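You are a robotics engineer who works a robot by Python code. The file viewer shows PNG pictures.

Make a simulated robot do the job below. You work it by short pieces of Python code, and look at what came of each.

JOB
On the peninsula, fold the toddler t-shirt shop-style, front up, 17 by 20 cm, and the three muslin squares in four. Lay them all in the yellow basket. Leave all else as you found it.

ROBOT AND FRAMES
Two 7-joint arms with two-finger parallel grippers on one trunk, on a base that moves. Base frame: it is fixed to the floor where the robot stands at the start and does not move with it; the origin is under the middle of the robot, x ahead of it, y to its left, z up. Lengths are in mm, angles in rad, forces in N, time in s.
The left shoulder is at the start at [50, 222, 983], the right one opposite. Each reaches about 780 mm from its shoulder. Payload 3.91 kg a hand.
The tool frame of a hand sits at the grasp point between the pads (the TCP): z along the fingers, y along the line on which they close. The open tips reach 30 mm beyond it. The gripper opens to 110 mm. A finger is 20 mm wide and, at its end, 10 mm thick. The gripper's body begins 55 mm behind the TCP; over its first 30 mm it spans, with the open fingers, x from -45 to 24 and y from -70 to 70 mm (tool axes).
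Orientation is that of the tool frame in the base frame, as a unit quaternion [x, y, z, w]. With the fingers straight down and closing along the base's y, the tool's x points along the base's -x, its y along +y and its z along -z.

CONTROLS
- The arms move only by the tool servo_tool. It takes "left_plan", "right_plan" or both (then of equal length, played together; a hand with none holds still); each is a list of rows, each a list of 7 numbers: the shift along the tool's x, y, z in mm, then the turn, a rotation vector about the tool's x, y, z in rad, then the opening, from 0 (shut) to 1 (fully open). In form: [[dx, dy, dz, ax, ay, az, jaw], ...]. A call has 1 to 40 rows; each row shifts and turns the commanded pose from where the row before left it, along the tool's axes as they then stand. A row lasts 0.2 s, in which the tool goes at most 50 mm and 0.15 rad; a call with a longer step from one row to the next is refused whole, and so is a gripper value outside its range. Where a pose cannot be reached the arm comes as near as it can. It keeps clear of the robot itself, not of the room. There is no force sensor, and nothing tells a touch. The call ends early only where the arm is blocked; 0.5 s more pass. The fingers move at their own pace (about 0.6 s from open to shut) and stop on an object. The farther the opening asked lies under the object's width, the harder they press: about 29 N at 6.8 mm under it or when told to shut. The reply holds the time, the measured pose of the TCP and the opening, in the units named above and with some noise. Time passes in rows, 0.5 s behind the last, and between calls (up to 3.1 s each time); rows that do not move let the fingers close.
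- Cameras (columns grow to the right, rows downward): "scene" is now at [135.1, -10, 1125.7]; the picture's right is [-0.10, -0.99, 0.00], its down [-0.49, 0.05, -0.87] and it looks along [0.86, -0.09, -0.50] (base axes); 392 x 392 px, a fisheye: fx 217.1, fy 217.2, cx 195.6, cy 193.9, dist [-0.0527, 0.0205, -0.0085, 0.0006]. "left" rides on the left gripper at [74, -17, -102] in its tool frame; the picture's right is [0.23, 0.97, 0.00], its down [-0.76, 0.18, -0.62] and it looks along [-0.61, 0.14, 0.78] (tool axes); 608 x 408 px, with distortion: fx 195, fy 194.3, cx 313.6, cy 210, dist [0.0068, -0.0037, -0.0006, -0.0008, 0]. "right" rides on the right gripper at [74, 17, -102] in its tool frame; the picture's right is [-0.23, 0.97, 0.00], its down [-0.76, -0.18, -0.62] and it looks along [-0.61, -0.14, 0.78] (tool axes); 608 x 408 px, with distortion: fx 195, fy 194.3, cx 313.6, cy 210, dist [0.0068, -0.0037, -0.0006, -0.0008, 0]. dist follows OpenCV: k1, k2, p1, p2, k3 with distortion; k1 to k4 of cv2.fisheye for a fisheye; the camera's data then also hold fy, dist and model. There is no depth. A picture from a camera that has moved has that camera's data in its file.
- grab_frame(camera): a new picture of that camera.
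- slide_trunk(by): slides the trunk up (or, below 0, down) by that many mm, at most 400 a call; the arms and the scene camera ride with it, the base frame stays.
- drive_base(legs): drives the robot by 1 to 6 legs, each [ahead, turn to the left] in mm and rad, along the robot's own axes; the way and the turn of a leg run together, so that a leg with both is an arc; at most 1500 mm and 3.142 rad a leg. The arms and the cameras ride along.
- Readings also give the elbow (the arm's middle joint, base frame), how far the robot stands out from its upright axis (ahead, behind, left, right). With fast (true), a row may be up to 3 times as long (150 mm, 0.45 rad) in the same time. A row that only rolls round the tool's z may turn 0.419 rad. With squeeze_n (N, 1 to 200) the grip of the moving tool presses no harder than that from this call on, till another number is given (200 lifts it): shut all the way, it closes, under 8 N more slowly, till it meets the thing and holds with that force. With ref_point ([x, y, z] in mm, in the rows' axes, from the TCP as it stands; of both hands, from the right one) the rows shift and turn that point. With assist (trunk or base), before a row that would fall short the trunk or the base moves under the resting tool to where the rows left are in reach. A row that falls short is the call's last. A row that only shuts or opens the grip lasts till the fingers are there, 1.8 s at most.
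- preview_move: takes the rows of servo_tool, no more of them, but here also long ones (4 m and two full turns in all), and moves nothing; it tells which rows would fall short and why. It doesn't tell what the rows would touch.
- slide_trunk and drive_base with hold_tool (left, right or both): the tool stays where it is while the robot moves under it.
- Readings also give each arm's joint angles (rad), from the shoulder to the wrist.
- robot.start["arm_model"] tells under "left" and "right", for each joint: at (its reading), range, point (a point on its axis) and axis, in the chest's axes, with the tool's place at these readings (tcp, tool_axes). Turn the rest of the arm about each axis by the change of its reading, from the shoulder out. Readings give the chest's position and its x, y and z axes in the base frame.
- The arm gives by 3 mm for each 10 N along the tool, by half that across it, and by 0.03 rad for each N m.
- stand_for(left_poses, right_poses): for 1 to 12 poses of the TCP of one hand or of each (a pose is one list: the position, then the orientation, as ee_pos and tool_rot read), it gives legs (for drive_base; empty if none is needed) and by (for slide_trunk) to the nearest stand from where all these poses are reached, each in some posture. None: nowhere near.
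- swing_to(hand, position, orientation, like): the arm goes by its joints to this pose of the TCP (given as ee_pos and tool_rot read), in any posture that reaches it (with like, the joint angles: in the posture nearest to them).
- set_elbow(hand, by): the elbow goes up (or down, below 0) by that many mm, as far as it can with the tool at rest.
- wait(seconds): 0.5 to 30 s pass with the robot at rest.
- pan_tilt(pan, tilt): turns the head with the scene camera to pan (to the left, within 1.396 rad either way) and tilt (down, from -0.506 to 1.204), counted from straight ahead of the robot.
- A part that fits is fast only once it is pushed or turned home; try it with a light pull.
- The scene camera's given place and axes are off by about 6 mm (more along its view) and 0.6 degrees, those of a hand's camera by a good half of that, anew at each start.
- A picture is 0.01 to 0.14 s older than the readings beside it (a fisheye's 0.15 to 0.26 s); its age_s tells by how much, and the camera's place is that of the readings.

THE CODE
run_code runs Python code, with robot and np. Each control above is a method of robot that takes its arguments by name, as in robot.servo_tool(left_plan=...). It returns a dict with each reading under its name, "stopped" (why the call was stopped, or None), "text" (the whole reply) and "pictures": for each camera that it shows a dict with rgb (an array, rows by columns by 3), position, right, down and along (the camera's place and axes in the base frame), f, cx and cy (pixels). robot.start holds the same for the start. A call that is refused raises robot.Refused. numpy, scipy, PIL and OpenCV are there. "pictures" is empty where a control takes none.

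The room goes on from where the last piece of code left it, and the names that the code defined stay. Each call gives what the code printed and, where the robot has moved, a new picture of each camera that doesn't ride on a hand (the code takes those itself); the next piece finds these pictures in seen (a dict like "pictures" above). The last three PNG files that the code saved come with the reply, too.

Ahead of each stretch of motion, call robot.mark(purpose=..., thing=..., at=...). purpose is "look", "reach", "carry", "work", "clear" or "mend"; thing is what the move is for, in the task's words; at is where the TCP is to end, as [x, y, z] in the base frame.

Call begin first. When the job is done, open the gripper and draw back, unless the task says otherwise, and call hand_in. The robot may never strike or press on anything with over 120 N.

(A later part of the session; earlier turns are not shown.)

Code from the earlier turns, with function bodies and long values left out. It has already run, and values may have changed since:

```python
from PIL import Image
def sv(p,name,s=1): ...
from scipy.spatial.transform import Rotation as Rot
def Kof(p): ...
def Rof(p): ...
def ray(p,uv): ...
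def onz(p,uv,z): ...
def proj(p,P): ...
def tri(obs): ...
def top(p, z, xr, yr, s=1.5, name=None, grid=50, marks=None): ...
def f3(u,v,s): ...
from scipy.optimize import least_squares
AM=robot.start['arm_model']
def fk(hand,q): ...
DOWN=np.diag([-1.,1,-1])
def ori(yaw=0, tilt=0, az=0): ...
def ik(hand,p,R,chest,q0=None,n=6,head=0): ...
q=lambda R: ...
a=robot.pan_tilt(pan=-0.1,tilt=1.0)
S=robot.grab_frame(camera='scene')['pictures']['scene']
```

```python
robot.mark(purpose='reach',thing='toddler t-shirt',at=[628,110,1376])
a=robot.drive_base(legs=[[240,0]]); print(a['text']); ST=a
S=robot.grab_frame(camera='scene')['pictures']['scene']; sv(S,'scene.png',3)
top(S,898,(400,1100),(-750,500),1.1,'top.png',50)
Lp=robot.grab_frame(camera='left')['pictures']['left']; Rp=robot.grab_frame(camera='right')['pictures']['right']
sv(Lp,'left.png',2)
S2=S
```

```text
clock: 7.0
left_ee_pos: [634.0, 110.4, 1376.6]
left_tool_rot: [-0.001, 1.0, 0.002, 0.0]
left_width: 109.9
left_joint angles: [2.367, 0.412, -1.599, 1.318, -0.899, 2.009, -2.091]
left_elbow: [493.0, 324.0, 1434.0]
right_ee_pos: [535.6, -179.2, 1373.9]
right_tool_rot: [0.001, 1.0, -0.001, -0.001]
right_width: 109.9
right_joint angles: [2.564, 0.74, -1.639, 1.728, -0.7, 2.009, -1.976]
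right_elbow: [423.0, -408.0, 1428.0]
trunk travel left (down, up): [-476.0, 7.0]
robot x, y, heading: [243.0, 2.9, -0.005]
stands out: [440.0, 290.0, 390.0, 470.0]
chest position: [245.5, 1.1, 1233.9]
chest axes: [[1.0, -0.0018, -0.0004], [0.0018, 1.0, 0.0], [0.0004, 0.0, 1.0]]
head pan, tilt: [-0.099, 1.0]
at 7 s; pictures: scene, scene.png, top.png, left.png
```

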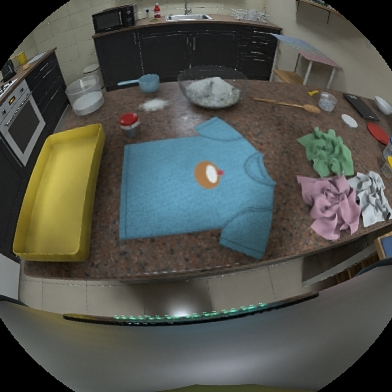

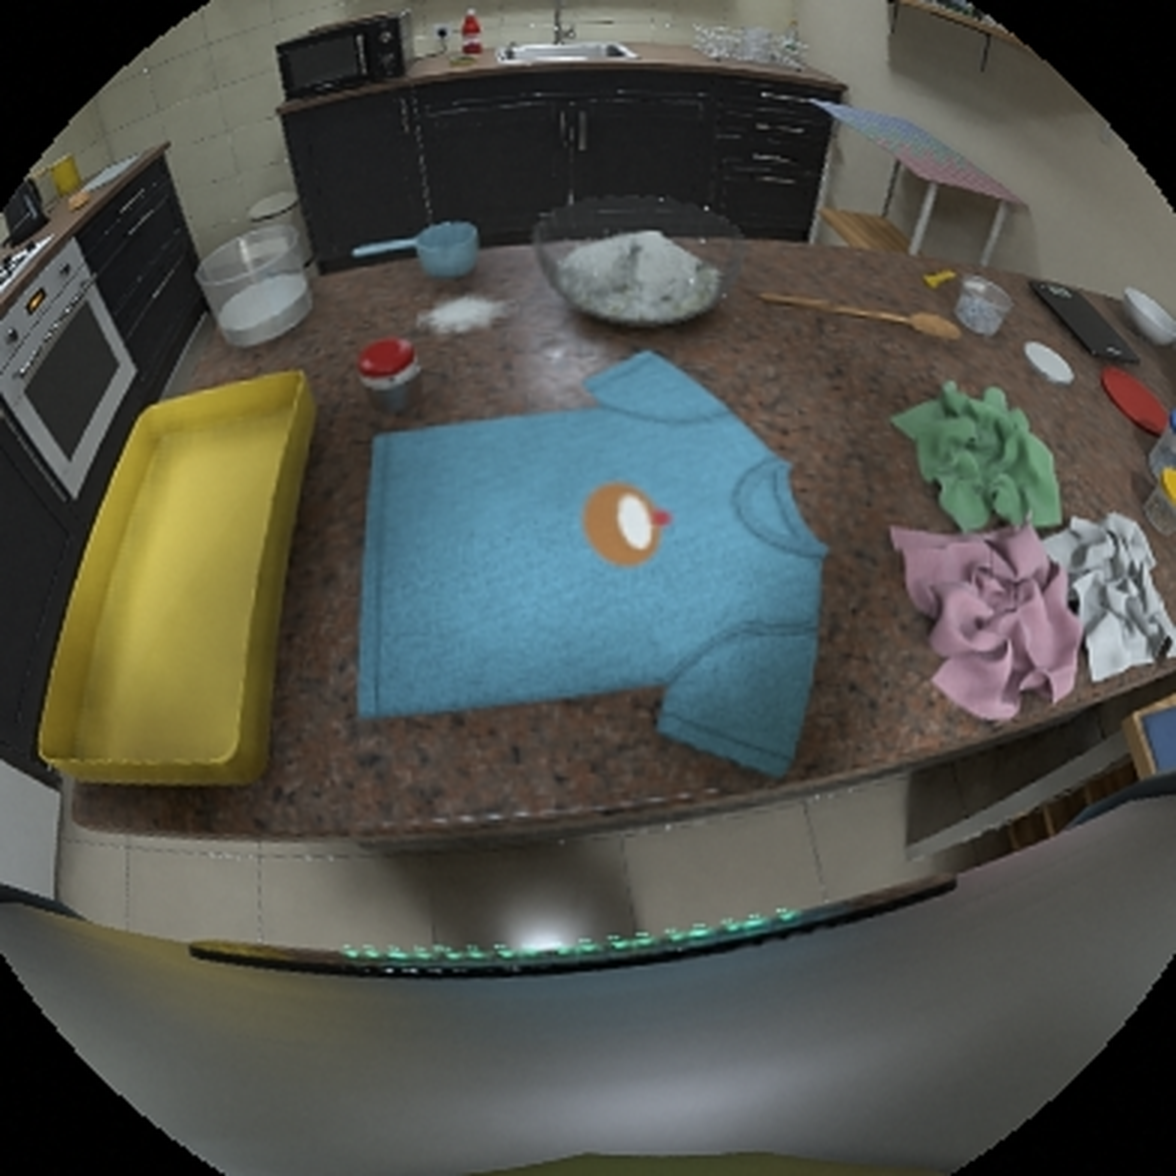

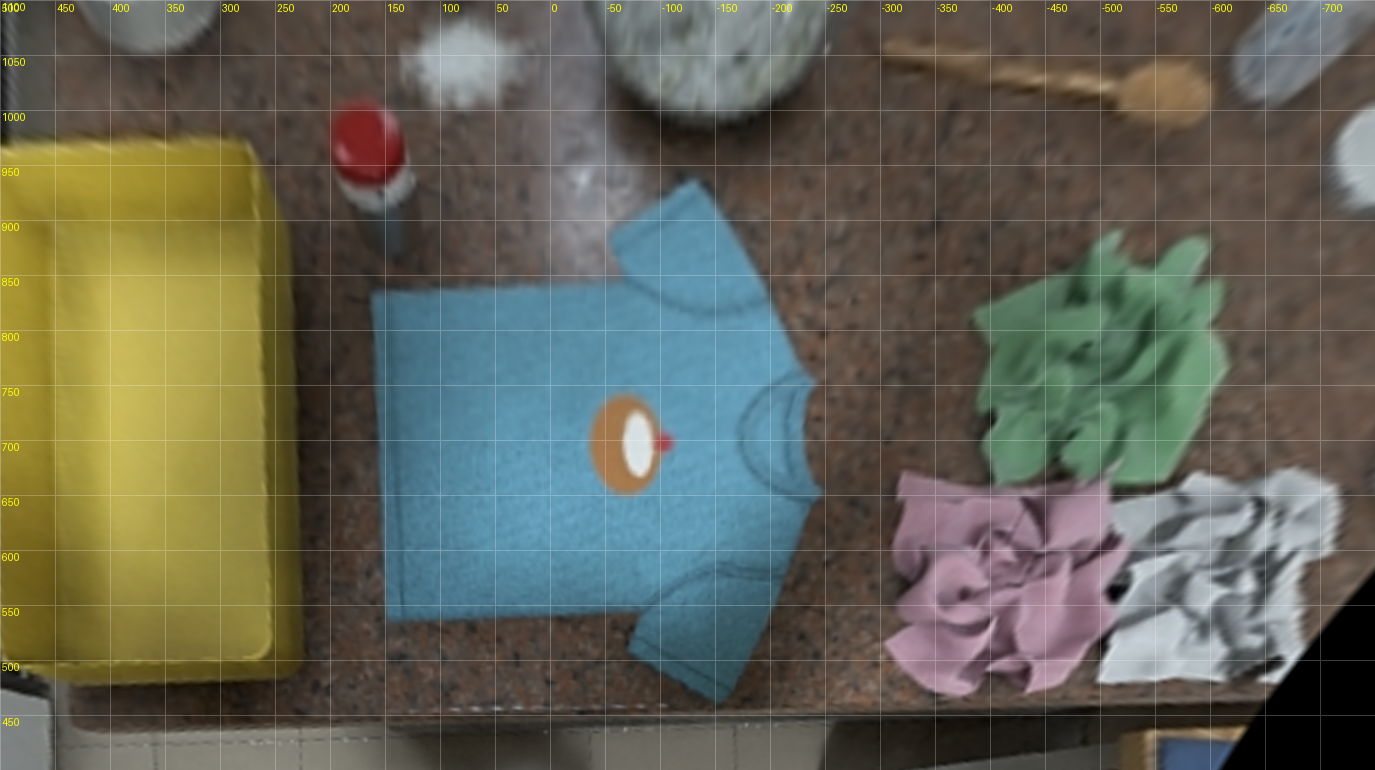

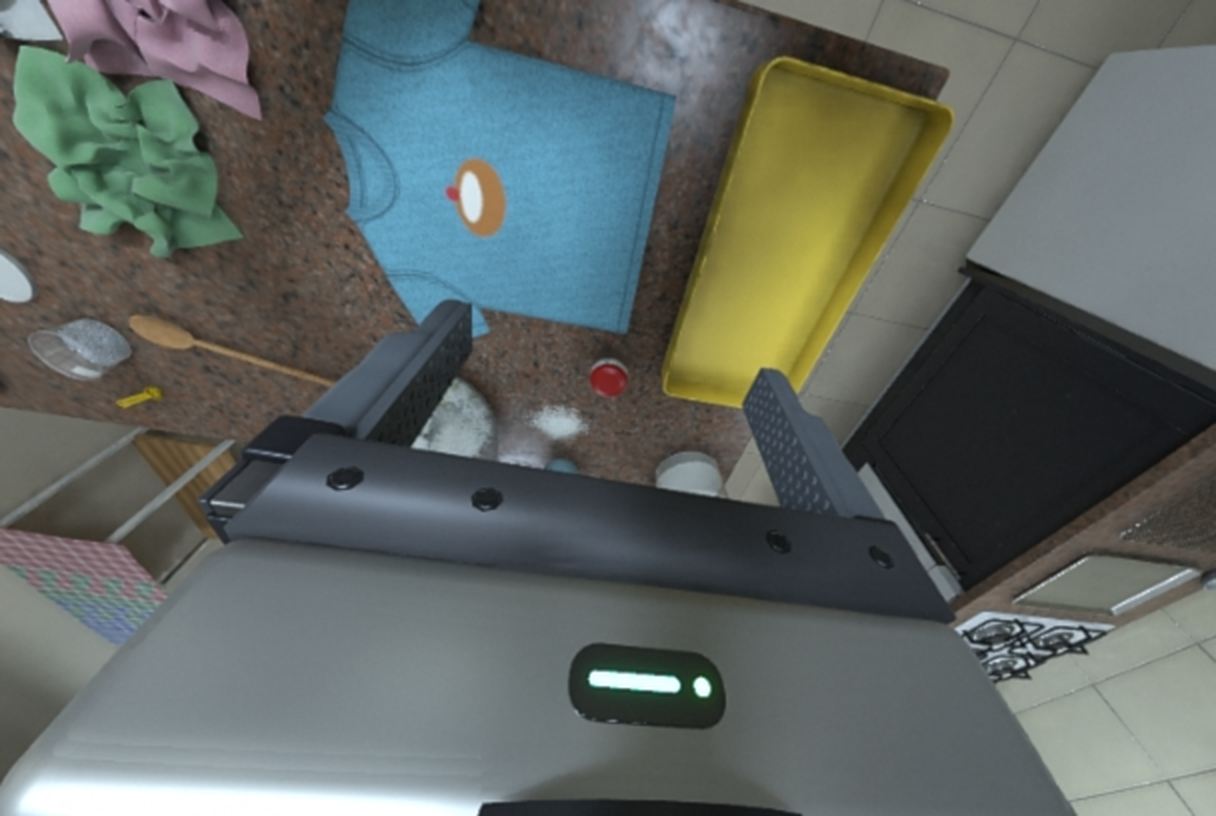

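```python
from scipy.interpolate import PchipInterpolator
from scipy.spatial.transform import Slerp
def upd(a):
    global ST
    if 'left_ee_pos' in a: ST=a
    return a
def cur(h): return (np.array(ST[h+'_ee_pos'],float),Rot.from_quat(ST[h+'_tool_rot']).as_matrix(),float(np.clip(ST[h+'_width']/110,0,1)))
JAW={'left':1.0,'right':1.0}
def start(h):
    p,R,_=cur(h); return (p,R,JAW[h])
def path(W,v=45,w=0.135,ease=True,st=None):
    """W: {hand:[(pos,R,jaw),...]} same number of waypoints; returns per-row poses on a smooth path"""
    hs=list(W); P={h:[(st[h] if st else start(h))]+[(np.array(a,float),b,c) for a,b,c in W[h]] for h in hs}
    n=len(P[hs[0]]); vs=np.broadcast_to(v,n-1); T=[0]
    for i in range(1,n):
        T.append(T[-1]+max([0.3]+[max(np.linalg.norm(P[h][i][0]-P[h][i-1][0])/vs[i-1],Rot.from_matrix(P[h][i-1][1].T@P[h][i][1]).magnitude()/w) for h in hs]))
    T=np.array(T); N=int(np.ceil(T[-1]))+(1 if ease else 0)
    while True:
        k=np.arange(N+1.); sp=np.ones(N)
        if ease and N>=3: sp[0]=.55; sp[-1]=.45
        t=np.clip(np.r_[0,np.cumsum(sp)]/sp.sum()*T[-1],0,T[-1])
        out={}; ok=True
        for h in hs:
            pos=np.array([a[0] for a in P[h]])
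            pp=PchipInterpolator(T,pos)(t) if n>2 else pos[0]+(pos[1]-pos[0])*(t/T[-1])[:,None]
            RR=Slerp(T,Rot.from_matrix([a[1] for a in P[h]]))(t)
            jj=np.interp(t,T,[a[2] for a in P[h]])
            if np.linalg.norm(np.diff(pp,axis=0),axis=1).max()>49.5 or (RR[:-1].inv()*RR[1:]).magnitude().max()>.148: ok=False
            out[h]=[(pp[i],RR[i].as_matrix(),float(jj[i])) for i in range(1,N+1)]
        if ok: return out
        N+=1
def ends(Q): return {h:Q[h][-1] for h in Q}
def cat(*Qs): return {h:sum([Q[h] for Q in Qs],[]) for h in Qs[0]}
def rows_of(s,poses):
    p,R=s[0],s[1]; rows=[]
    for p1,R1,j in poses:
        rows.append([float(x) for x in np.r_[R.T@(p1-p),Rot.from_matrix(R.T@R1).as_rotvec(),np.clip(j,0,1)]]); p,R=p1,R1
    return rows
def prev(Q,step=1):
    n=len(next(iter(Q.values())))
    step=max(step,int(np.ceil(n/39)))
    idx=sorted(set(list(range(step-1,n,step))+[n-1]))
    a=robot.preview_move(**{h+'_plan':rows_of(start(h),[Q[h][i] for i in idx]) for h in Q}); print('preview',n,'rows, step',step,':',a['text']); return a
def run(Q,quiet=False,**kw):
    n=len(next(iter(Q.values()))); i=0
    while i<n:
        m=min(40,n-i) if n-i<=40 or n-i>=50 else (n-i)//2
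        a=upd(robot.servo_tool(**{h+'_plan':rows_of(start(h),Q[h][i:i+m]) for h in Q},**kw))
        for h in Q: JAW[h]=Q[h][i+m-1][2]
        i+=m
        if a['stopped']: print('STOPPED',a['stopped'],a['text']); break
    if not quiet:
        for h in Q:
            p,R,_=cur(h); print(h,'at',p,'err',(p-Q[h][i-1][0]).round(1),'rot err',round(Rot.from_matrix(R.T@Q[h][i-1][1]).magnitude(),3),'w',ST[h+'_width'],'q',ST[h+'_joint angles'])
        print('clock',ST['clock'],'rows',n,'chest',ST['chest position'])
    return a
def pic(c): return robot.grab_frame(camera=c)['pictures'][c]
def svr(p,name,s=2):
    im=Image.fromarray(np.asarray(p['rgb']).astype(np.uint8)).rotate(180); im.resize((im.width*s,im.height*s),Image.LANCZOS).save(name)
ZT=898.
def tip(x,y,h,R): return np.array([x,y,ZT+h])-30*R[:,2]   # TCP for finger tips at height h over the counter
print('jar lid',tri([(S2,f3(387,356,3)),(Lp,f3(609,380,2))]))
for nm,a,b in [('hem near',(359,718),(676,97)),('hem far',(374,436),(627,333)),('neck near',(828,553),(324,117)),('neck far',(792,465),(345,212)),('cherry',(662,518),(452,194))]:
    print(nm,tri([(S2,f3(*a,3)),(Lp,f3(*b,2))]),onz(S2,f3(*a,3),899).round(1),onz(Lp,f3(*b,2),899).round(1))
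H0=np.array([684.6,155.5]); U=np.array([0.044,-0.999]); V=np.array([0.999,0.044])
gl=H0+U*16+V*85; gr=H0+U*358+V*85; print(gl,gr)
Rl=ori(92.5); Rr=ori(-87.5)
Q1=path({'left':[(tip(*gl,90,Rl),Rl,.46)],'right':[(tip(*gr,90,Rr),Rr,.46)]})
def both(x,h,t,yl=160,d=342):
    a=ori(90,t,0); b=ori(-90,t,0); return (tip(x,yl,h,a),a,0),(tip(x,yl-d,h,b),b,0)
wp=[both(780,0,0,145),both(780,150,10,148),both(875,335,30),both(700,170,30),both(545,20,30)]
Q2=path({'left':[a for a,b in wp],'right':[b for a,b in wp]},st=ends(Q1))
a=prev(cat(Q1,Q2)); print(a.keys())
```

```text
jar lid (array([896.62457939, 143.28862853, 950.4428092 ]), [0.9337565489000661, 0.933756548900031])
hem near (array([536.75208829, 147.25163811, 895.47406854]), [1.3005807252271961, 1.3005807252271957]) [[534.7 147.2 899. ]] [[537.5 145.8 899. ]]
hem far (array([834.90207705, 159.89758556, 897.47922522]), [2.278827452341241, 2.2788274523413303]) [[832.1 161.3 899. ]] [[835.2 157.7 899. ]]
neck near (array([ 649.35068574, -248.69559305,  895.1849408 ]), [1.4551611218107012, 1.4551611218106741]) [[ 646.2 -245.   899. ]] [[ 649.  -248.1  899. ]]
neck far (array([ 750.07246674, -243.20646915,  899.79666462]), [1.474654856637736, 1.4746548566376059]) [[ 750. -242.  899.]] [[ 750.7 -245.4  899. ]]
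cherry (array([ 695.94025808, -105.42110787,  899.71880606]), [1.1671506659486777, 1.1671506659486803]) [[ 695.9 -104.4  899. ]] [[ 696.4 -106.9  899. ]]
[770.219 143.256] [ 785.267 -198.402]
preview 39 rows, step 1 : left hand would fall short: row 37, 38, 39 (row 37: joint 4 at its end (1 is at the shoulder); short by 30.0 mm and 0.0 rad; the last pose is in reach with the trunk moved by -300.0 mm; with assist the robot looks for a place from which the rows are in reach)
right hand would fall short: row 36, 37, 38, 39 (row 36: joint 4 at its end (1 is at the shoulder); short by 6.0 mm and 0.0 rad; the last pose is in reach with the trunk moved by -300.0 mm; with assist the robot looks for a place from which the rows are in reach)
dict_keys(['stopped', 'text', 'left hand would fall short', 'right hand would fall short', 'pictures'])
at 7 s; pictures: scene
```

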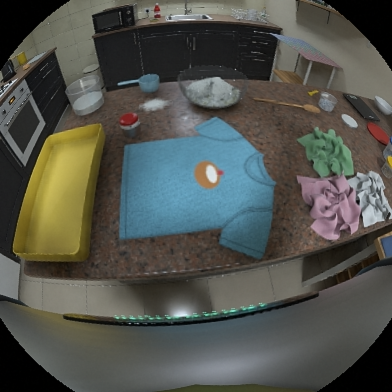

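```python
for q4 in (0.035,0.3,1.0,2.0,2.51):
    qq=np.array(AM['left']['at']); qq[3]=q4; P,R,pts=fk('left',qq); print(q4,np.linalg.norm(pts[5]-pts[1]))
for xe,te in [(545,10),(560,20),(575,25),(590,30)]:
    wp=[both(780,0,0,145),both(780,150,10,148),both(885,335,30),both((885+xe)/2-10,170,30),both(xe,15,te)]
    Q2=path({'left':[a for a,b in wp],'right':[b for a,b in wp]},st=ends(Q1))
    print(xe,te); a=prev(cat(Q1,Q2))
```

```text
0.035 586.2398835376379
0.3 585.0248694608367
1.0 533.1070704887393
2.0 350.1184711333229
2.51 220.0346114198172
545 10
preview 39 rows, step 1 : every row is in reach
560 20
preview 39 rows, step 1 : every row is in reach
575 25
preview 38 rows, step 1 : every row is in reach
590 30
preview 38 rows, step 1 : every row is in reach
at 7 s; pictures: scene
```

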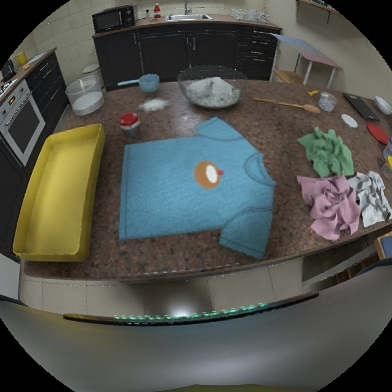

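```python
robot.mark(purpose='reach',thing='toddler t-shirt',at=[float(gr[0]),float(gr[1]),928])
run(Q1)
L1=pic('left'); R1=pic('right'); sv(L1,'left.png',2); sv(R1,'right.png',2)
```

```text
left at [ 770.8  143.2 1018.2] err [ 0.6 -0.1  0.2] rot err 0.003 w 51.1 q [1.902, 0.38, -2.217, 1.353, -1.126, 1.162, -0.747]
right at [ 785.6 -198.1 1017.9] err [ 0.3  0.3 -0.1] rot err 0.005 w 51.1 q [1.859, 0.494, -2.171, 1.29, -1.175, 1.222, -0.97]
clock 10.3 rows 13 chest [245.7, 1.2, 1234.0]
at 10 s; pictures: scene, left.png, right.png
```

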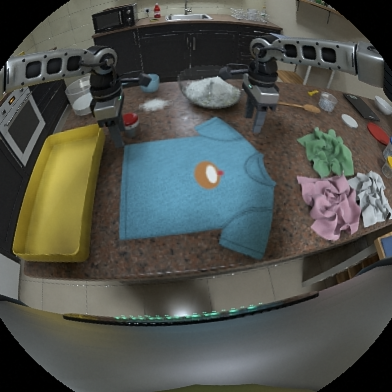

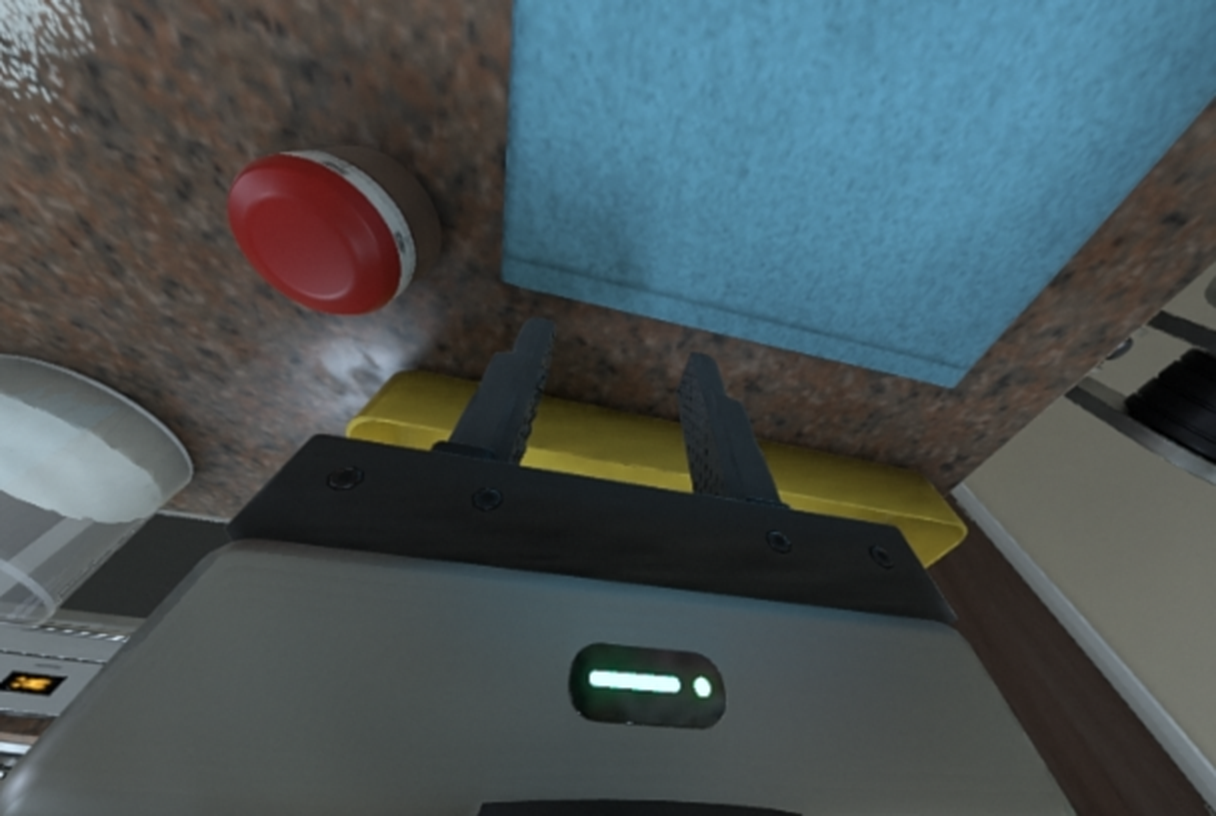

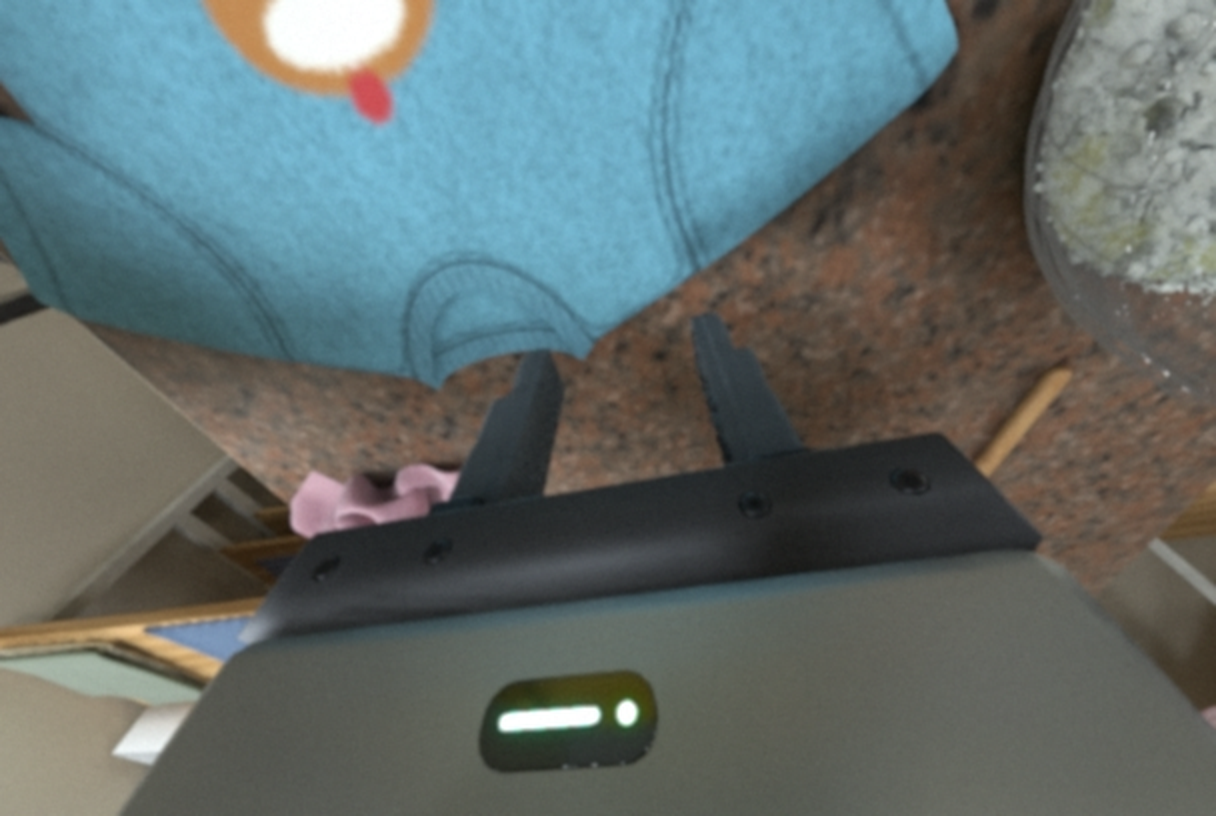

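```python
print(tri([(L1,f3(501,281,2)),(Lp,f3(627,333,2))]),tri([(L1,f3(501,281,2)),(S2,f3(374,436,3))]))
print(tri([(L1,f3(957,387,2)),(Lp,f3(676,97,2))]),tri([(L1,f3(957,387,2)),(S2,f3(359,718,3))]))
print(tri([(R1,f3(440,389,2)),(Lp,f3(324,117,2))]),tri([(R1,f3(440,389,2)),(S2,f3(828,553,3))]))
print(tri([(R1,f3(588,359,2)),(Lp,f3(345,212,2))]),tri([(R1,f3(588,359,2)),(S2,f3(792,465,3))]))
print(tri([(R1,f3(371,97,2)),(Lp,f3(452,194,2))]),tri([(R1,f3(371,97,2)),(S2,f3(662,518,3))]))
print(onz(L1,[f3(501,281,2),f3(957,387,2)],899).round(1)); print(onz(R1,[f3(440,389,2),f3(588,359,2),f3(371,97,2),f3(959,45,2)],899).round(1))
def tipsuv(h,p,w):
    P,R,_=cur(h); return (proj(p,[P+R@np.array([sx*10,sy*w/2,30]) for sy in (-1,1) for sx in (1,-1)])*2+.5).round()
print(tipsuv('left',L1,51),tipsuv('right',R1,51))
top(L1,899,(500,980),(-100,260),1.8,'tl.png',50,[gl]); top(R1,899,(500,980),(-340,20),1.8,'tr.png',50,[gr])
```

```text
(array([837.60964302, 159.54003753, 899.73702857]), [3.0863554473542814, 3.086355447354277]) (array([842.14521579, 165.34673112, 889.98953534]), [0.5377704701855406, 0.5377704701854881])
(array([538.20970458, 148.40032138, 899.40720829]), [2.7073689244266657, 2.707368924426817]) (array([536.01453002, 150.10322685, 896.50387042]), [1.935685976902643, 1.9356859769027122])
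(array([ 648.40786734, -244.7120241 ,  902.39750088]), [1.2305463189816594, 1.23054631898177]) (array([ 646.40944781, -245.18898589,  898.79004212]), [0.10464606022505116, 0.1046460602252224])
(array([ 750.58583419, -243.21425876,  898.78474715]), [1.980559811460505, 1.9805598114605034]) (array([ 750.71658762, -241.96067879,  897.98022883]), [0.4897715213014431, 0.4897715213013673])
(array([ 694.77919721, -101.04533382,  910.44329741]), [2.117988871191826, 2.1179888711919332]) (array([ 692.39387241, -100.92099431,  904.31570323]), [2.3782343438928106, 2.3782343438928444])
[[840.2 162.2 899. ]
 [538.1 151.2 899. ]]
[[ 646.5 -245.2  899. ]
 [ 751.  -240.9  899. ]
 [ 690.4  -98.   899. ]
 [ 936.  -126.9  899. ]]
[[566. 324.]
 [559. 371.]
 [700. 353.]
 [684. 395.]] [[557. 354.]
 [573. 396.]
 [691. 326.]
 [697. 372.]]
at 10 s; pictures: tl.png, tr.png
```

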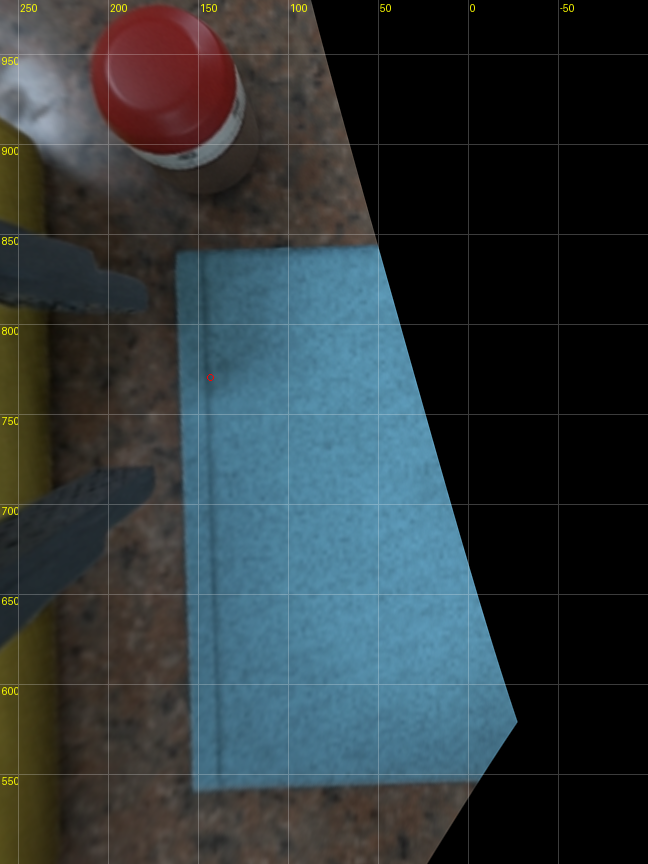

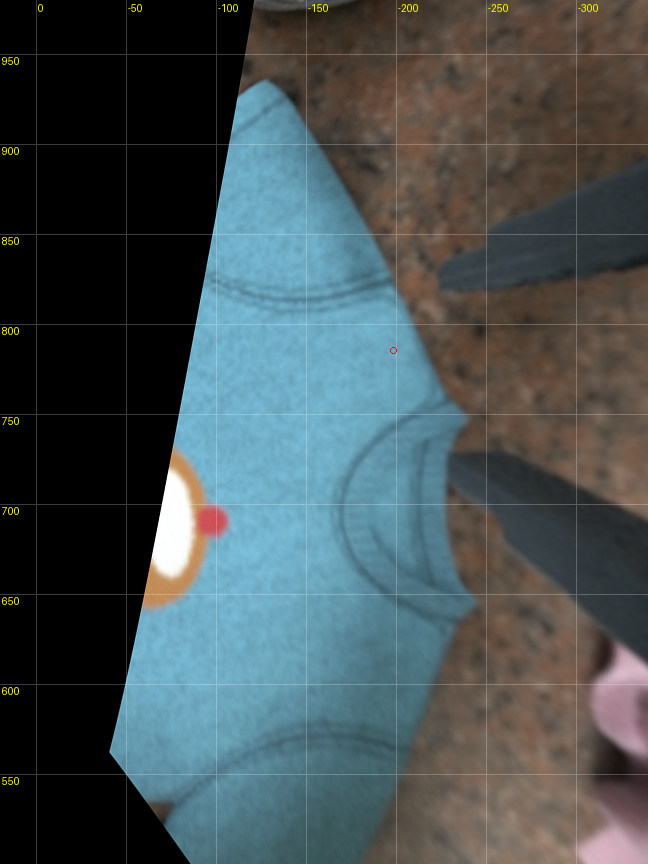

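```python
gl=np.array([772.,145]); gr=np.array([784.,-194])
Q=path({'left':[(tip(*gl,12,Rl),Rl,.46),(tip(*gl,-2,Rl),Rl,.46)],'right':[(tip(*gr,12,Rr),Rr,.46),(tip(*gr,-2,Rr),Rr,.46)]},v=[40,8])
a=run(Q); print(a['text'])
L2=pic('left'); R2=pic('right'); sv(L2,'left.png',2); sv(R2,'right.png',2)
```

```text
left at [771.1 144.1 932.2] err [-0.9 -0.9  6.2] rot err 0.004 w 51.1 q [1.689, 0.354, -2.203, 1.264, -1.255, 1.052, -0.735]
right at [ 784.4 -194.7  931.8] err [ 0.4 -0.7  5.8] rot err 0.006 w 51.1 q [1.648, 0.459, -2.142, 1.211, -1.297, 1.098, -0.953]
clock 11.6 rows 5 chest [243.8, 1.0, 1236.4]
clock: 11.6
left_ee_pos: [771.1, 144.1, 932.2]
left_tool_rot: [0.722, -0.691, 0.001, -0.002]
left_width: 51.1
left_joint angles: [1.689, 0.354, -2.203, 1.264, -1.255, 1.052, -0.735]
left_elbow: [580.0, 310.9, 1258.0]
right_ee_pos: [784.4, -194.7, 931.8]
right_tool_rot: [0.69, 0.724, 0.001, 0.002]
right_width: 51.1
right_joint angles: [1.648, 0.459, -2.142, 1.211, -1.297, 1.098, -0.953]
right_elbow: [569.0, -339.0, 1247.0]
left joints allow a turn about the tool's z of: [2.269, -3.84]
right joints allow a turn about the tool's z of: [4.014, -2.094]
trunk travel left (down, up): [-476.0, 7.0]
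robot x, y, heading: [243.5, 2.9, -0.005]
stands out: [600.0, 290.0, 380.0, 410.0]
chest position: [243.8, 1.0, 1236.4]
chest axes: [[1.0, -0.0018, 0.0019], [0.0018, 1.0, 0.0002], [-0.0019, -0.0002, 1.0]]
head pan, tilt: [-0.099, 1.0]
at 12 s; pictures: scene, left.png, right.png
```

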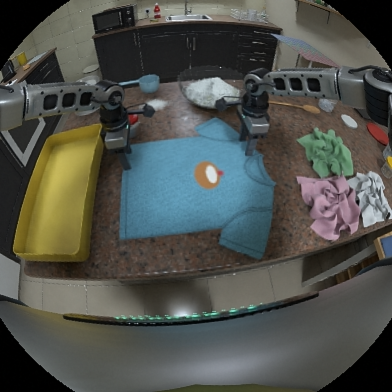

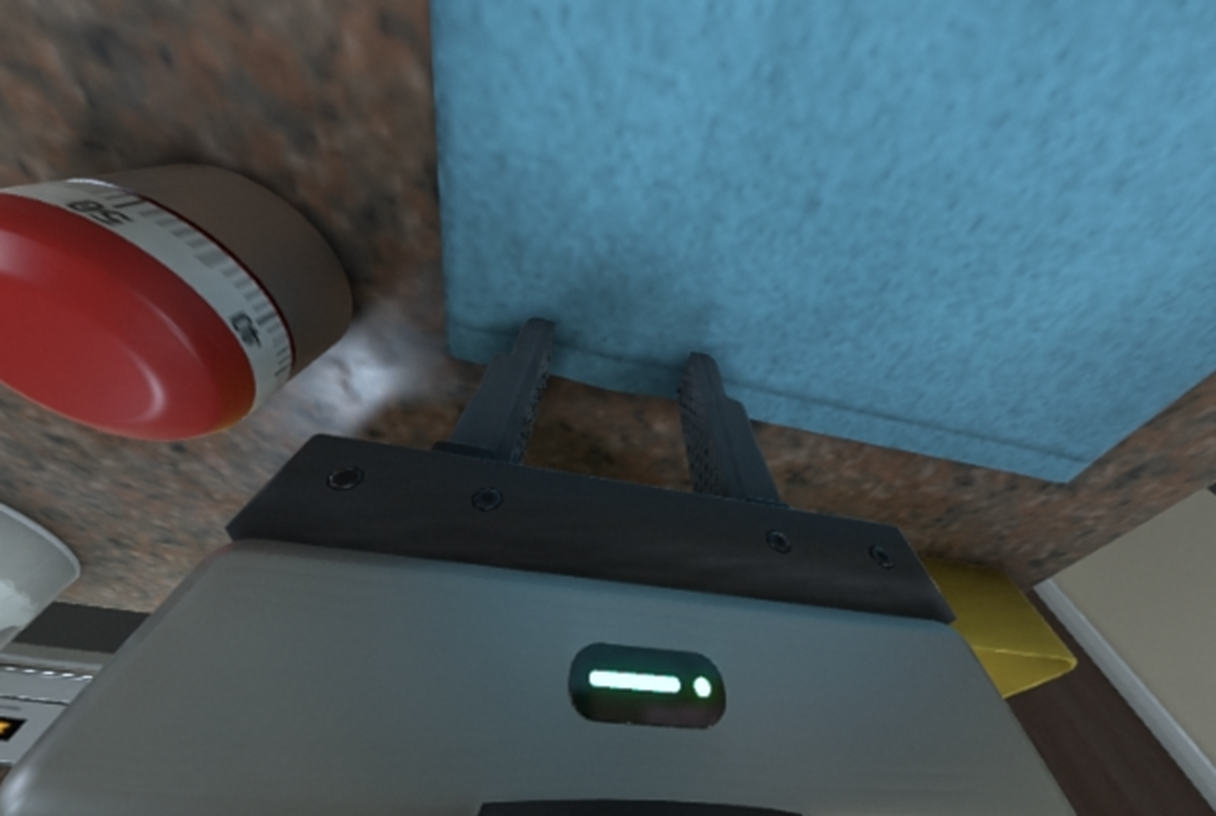

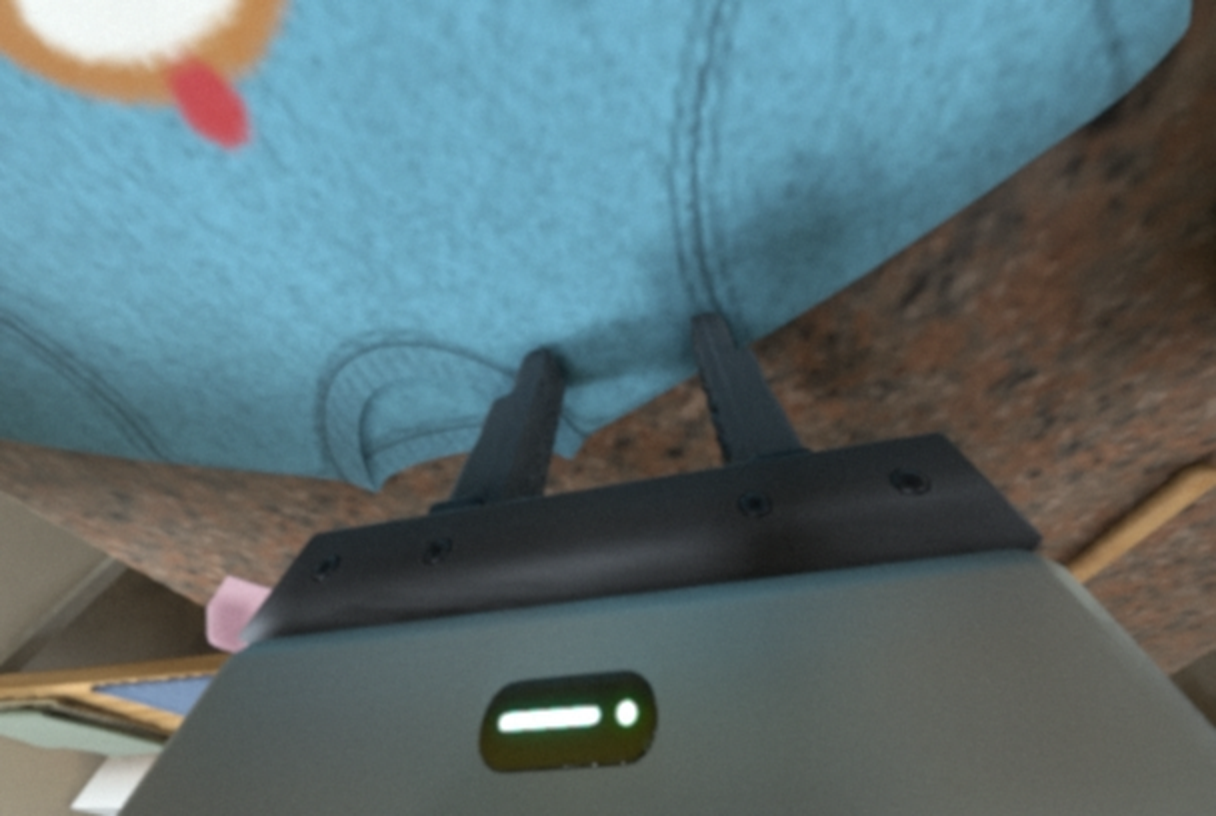

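```python
ZT=900.
robot.mark(purpose='reach',thing='toddler t-shirt',at=[784,-194,932])
rows=[[0,0,0,0,0,0,float(j)] for j in np.linspace(.46,0,8)[1:]]
a=upd(robot.servo_tool(left_plan=rows,right_plan=rows)); JAW.update(left=0,right=0); print(a['text'])
L3=pic('left'); R3=pic('right'); sv(L3,'left.png',2); sv(R3,'right.png',2)
```

```text
clock: 19.2
left_ee_pos: [772.0, 144.1, 932.3]
left_tool_rot: [0.721, -0.693, 0.002, 0.001]
left_width: 3.3
left_joint angles: [1.686, 0.356, -2.197, 1.26, -1.251, 1.054, -0.745]
left_elbow: [580.0, 311.0, 1257.0]
right_ee_pos: [783.7, -193.8, 931.8]
right_tool_rot: [0.693, 0.721, 0.004, 0.003]
right_width: 6.3
right_joint angles: [1.651, 0.466, -2.143, 1.225, -1.302, 1.091, -0.937]
right_elbow: [568.0, -340.0, 1247.0]
left joints allow a turn about the tool's z of: [2.269, -3.84]
right joints allow a turn about the tool's z of: [4.014, -2.094]
trunk travel left (down, up): [-476.0, 7.0]
robot x, y, heading: [243.5, 2.9, -0.005]
stands out: [600.0, 290.0, 390.0, 420.0]
chest position: [243.9, 1.1, 1235.9]
chest axes: [[1.0, -0.0018, 0.0018], [0.0018, 1.0, 0.0], [-0.0018, 0.0, 1.0]]
head pan, tilt: [-0.099, 1.0]
at 19 s; pictures: scene, left.png, right.png
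```

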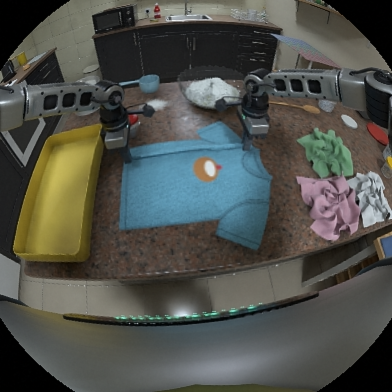

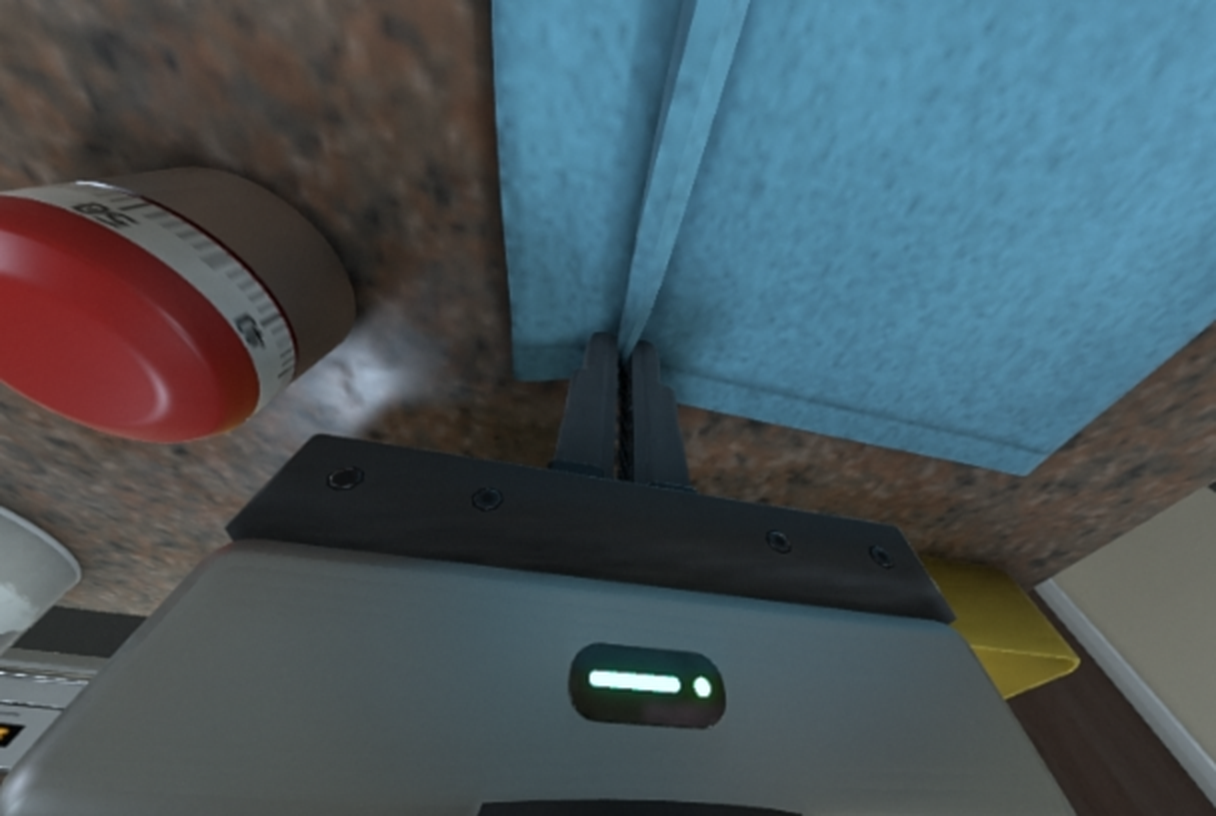

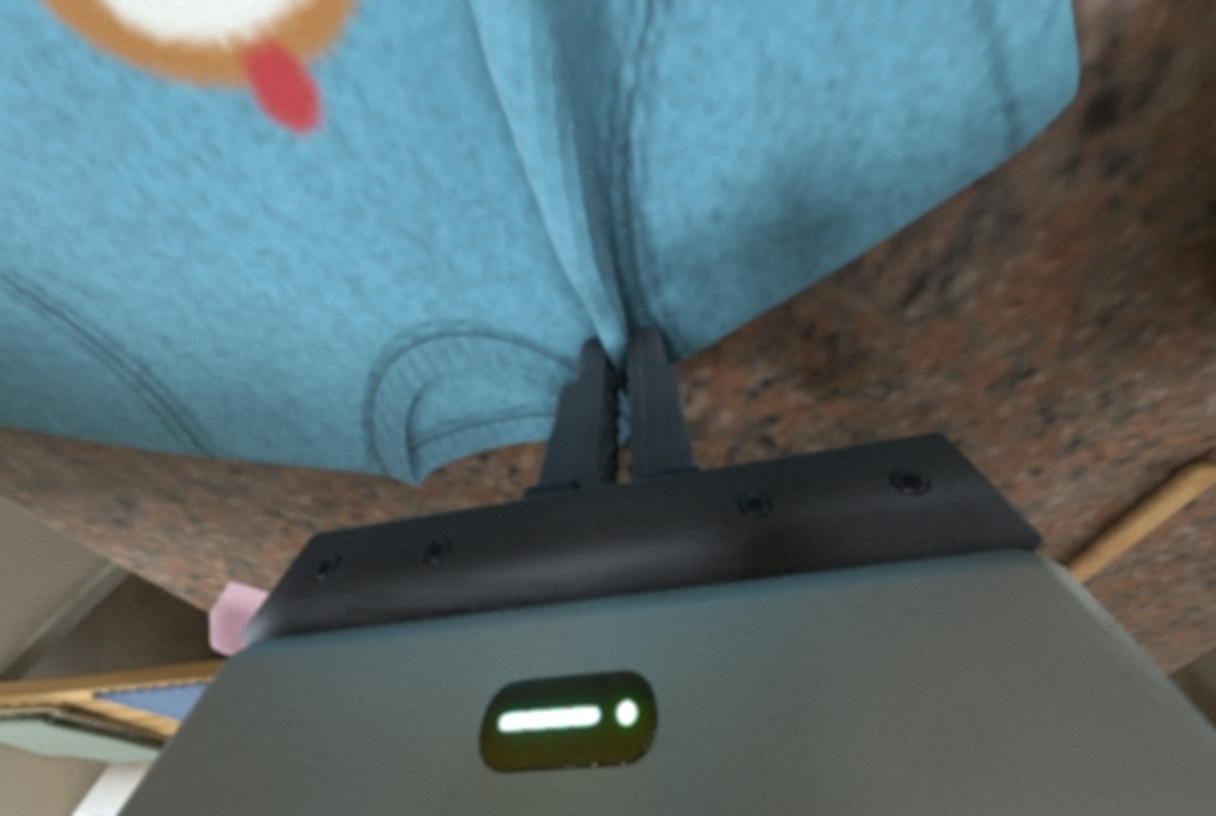

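```python
CMD={'left':(np.array([772.,145,926]),Rl),'right':(np.array([784.,-194,926]),Rr)}
def start(h): return (CMD[h][0],CMD[h][1],JAW[h])
def run(Q,quiet=False,**kw):
    n=len(next(iter(Q.values()))); i=0
    while i<n:
        m=min(40,n-i) if n-i<=40 or n-i>=50 else (n-i)//2
        a=upd(robot.servo_tool(**{h+'_plan':rows_of(start(h),Q[h][i:i+m]) for h in Q},**kw))
        i+=m
        for h in Q:
            t=Q[h][i-1]; JAW[h]=t[2]; p,R,_=cur(h)
            if a['stopped']: CMD[h]=(p,R)
            else: CMD[h]=(t[0],t[1])
        if a['stopped']: print('STOPPED',a['stopped'],a['text']); break
    if not quiet:
        for h in Q:
            p,R,_=cur(h); print(h,'at',p,'err',(p-Q[h][i-1][0]).round(1),'rot err',round(Rot.from_matrix(R.T@Q[h][i-1][1]).magnitude(),3),'w',ST[h+'_width'],'q',ST[h+'_joint angles'])
        print('clock',ST['clock'],'rows',n,'chest',ST['chest position'])
    return a
def sync(*hs):
    for h in hs or ('left','right'): CMD[h]=cur(h)[:2]
def LR(wp,**kw): return path({'left':[a for a,b in wp],'right':[b for a,b in wp]},**kw)
D=341
robot.mark(purpose='work',thing='toddler t-shirt',at=[555,-180,940])
Q=LR([both(780,150,8,150,D),both(872,325,30,158,D)],v=32)
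prev(Q); run(Q)
S=pic('scene'); sv(S,'scene.png',3); sv(pic('left'),'left.png',2); sv(pic('right'),'right.png',2)
```

```text
preview 12 rows, step 1 : every row is in reach
left at [ 857.4  157.9 1251. ] err [ 0.4 -0.1  0. ] rot err 0.003 w 3.3 q [2.204, 0.407, -2.047, 1.204, -1.304, 1.21, -0.848]
right at [ 855.8 -182.3 1251.7] err [-1.2  0.7  0.7] rot err 0.004 w 4.1 q [2.178, 0.483, -1.988, 1.232, -1.367, 1.237, -0.873]
clock 22.2 rows 12 chest [245.7, 1.2, 1233.4]
at 23 s; pictures: scene, scene.png, left.png, right.png
```

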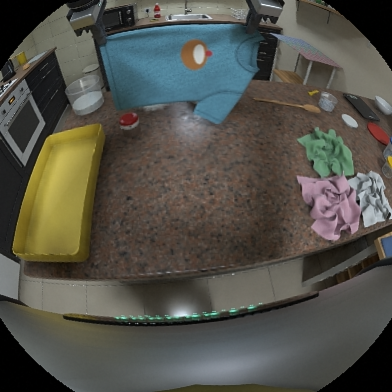

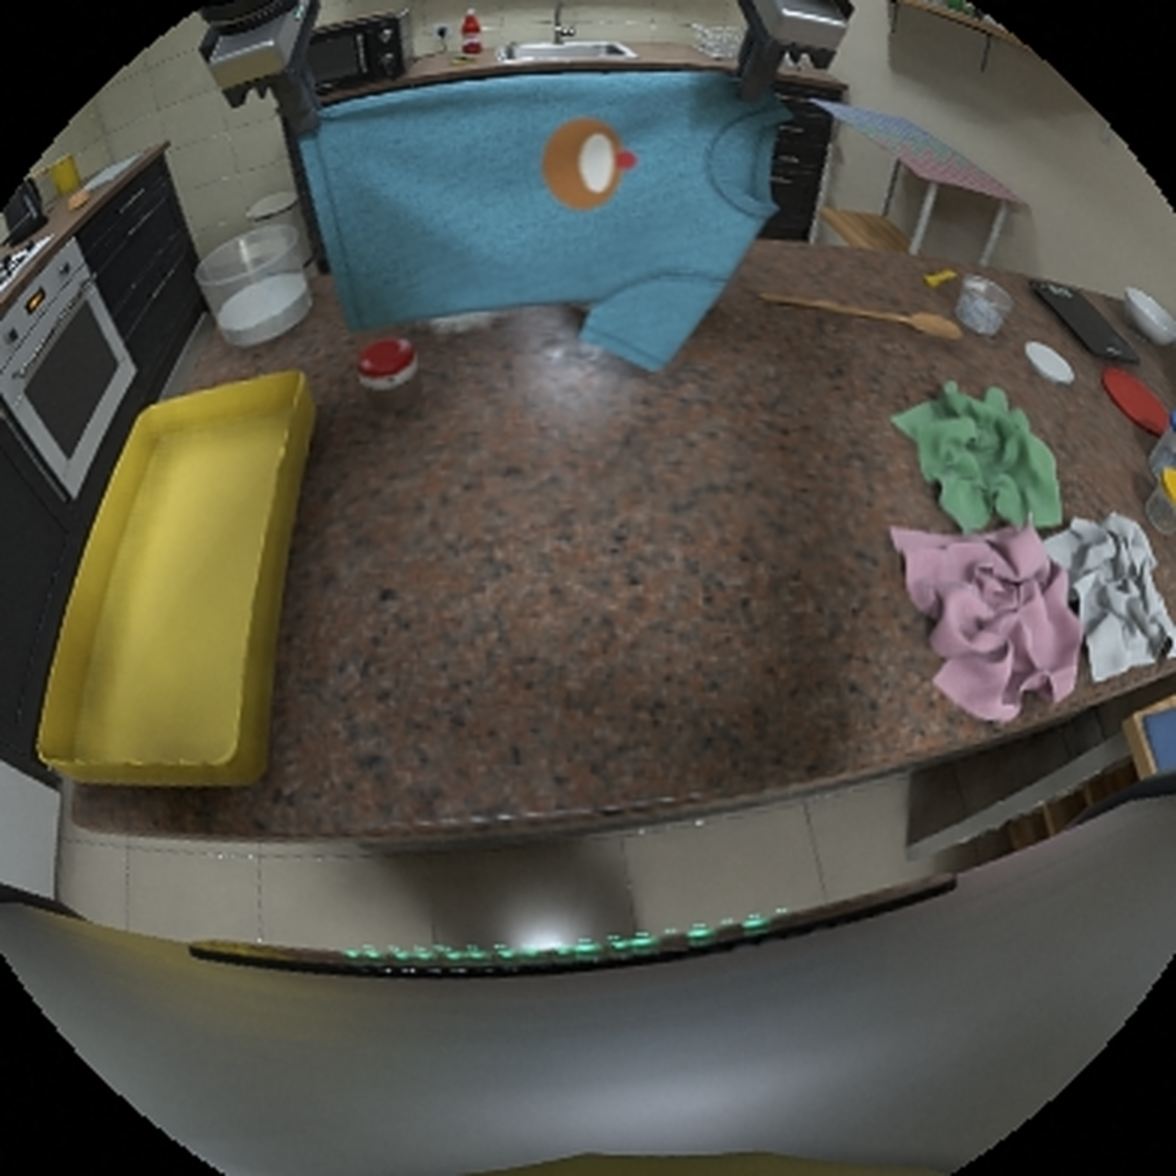

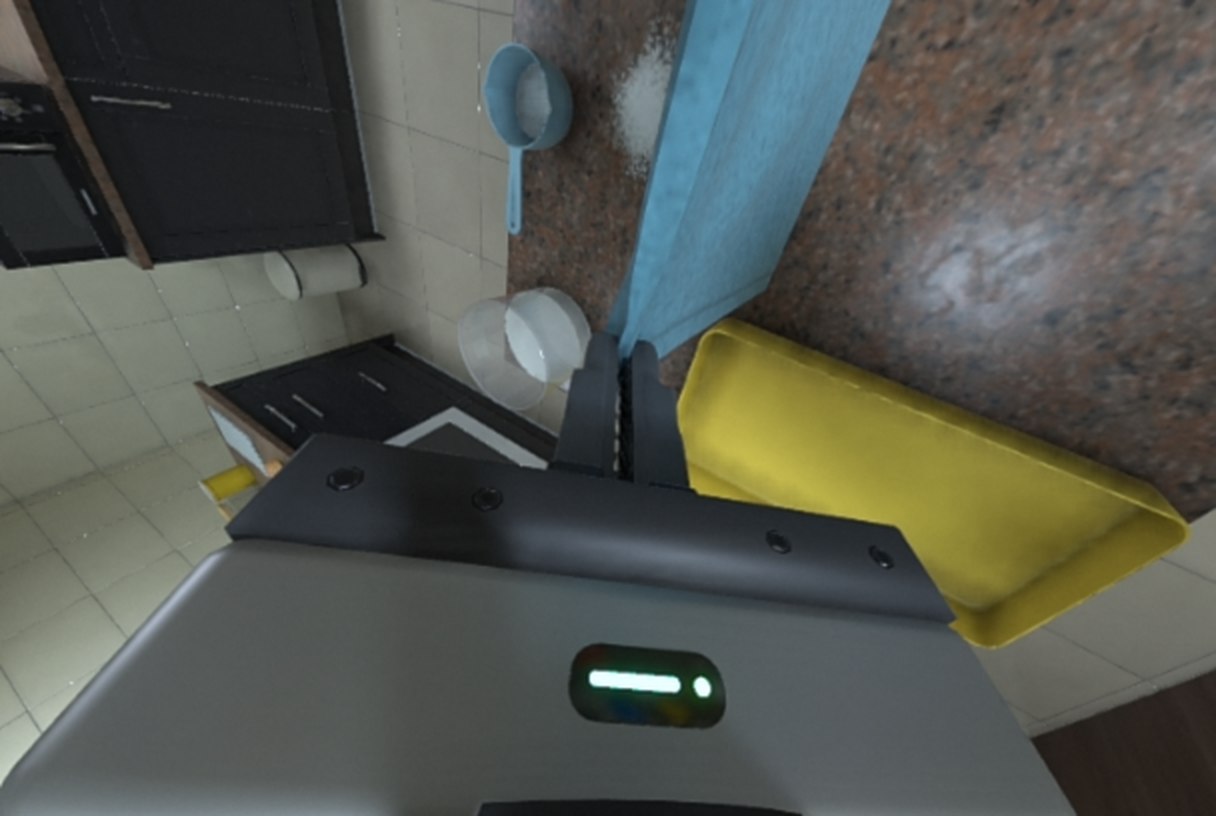

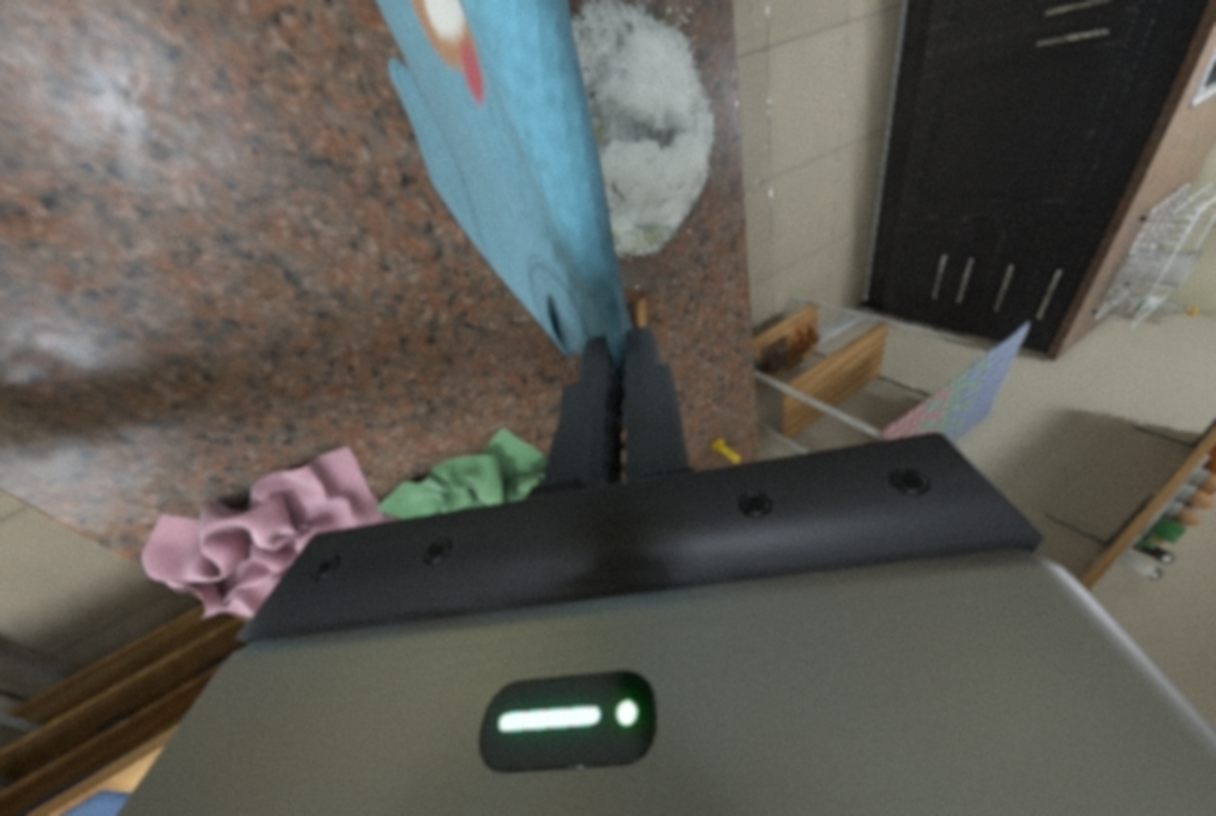

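```python
Q=LR([both(710,168,30,158,D),both(600,62,24,158,D),both(550,10,16,158,D)],v=[32,30,22])
prev(Q); run(Q)
S=pic('scene'); top(S,902,(430,1000),(-400,300),1.7,'top.png',50); sv(pic('left'),'left.png',2); sv(pic('right'),'right.png',2)
```

```text
preview 17 rows, step 1 : every row is in reach
left at [540.9 158.3 939.5] err [-0.8  0.3  0.7] rot err 0.004 w 3.3 q [1.656, 0.778, -2.201, 2.47, -2.292, 1.244, 0.29]
right at [ 541.9 -183.7  938.7] err [ 0.2 -0.7 -0.1] rot err 0.006 w 4.1 q [1.641, 0.92, -2.203, 2.485, -2.321, 1.234, 0.169]
clock 28.9 rows 17 chest [245.5, 1.0, 1232.6]
at 29 s; pictures: scene, top.png, left.png, right.png
```

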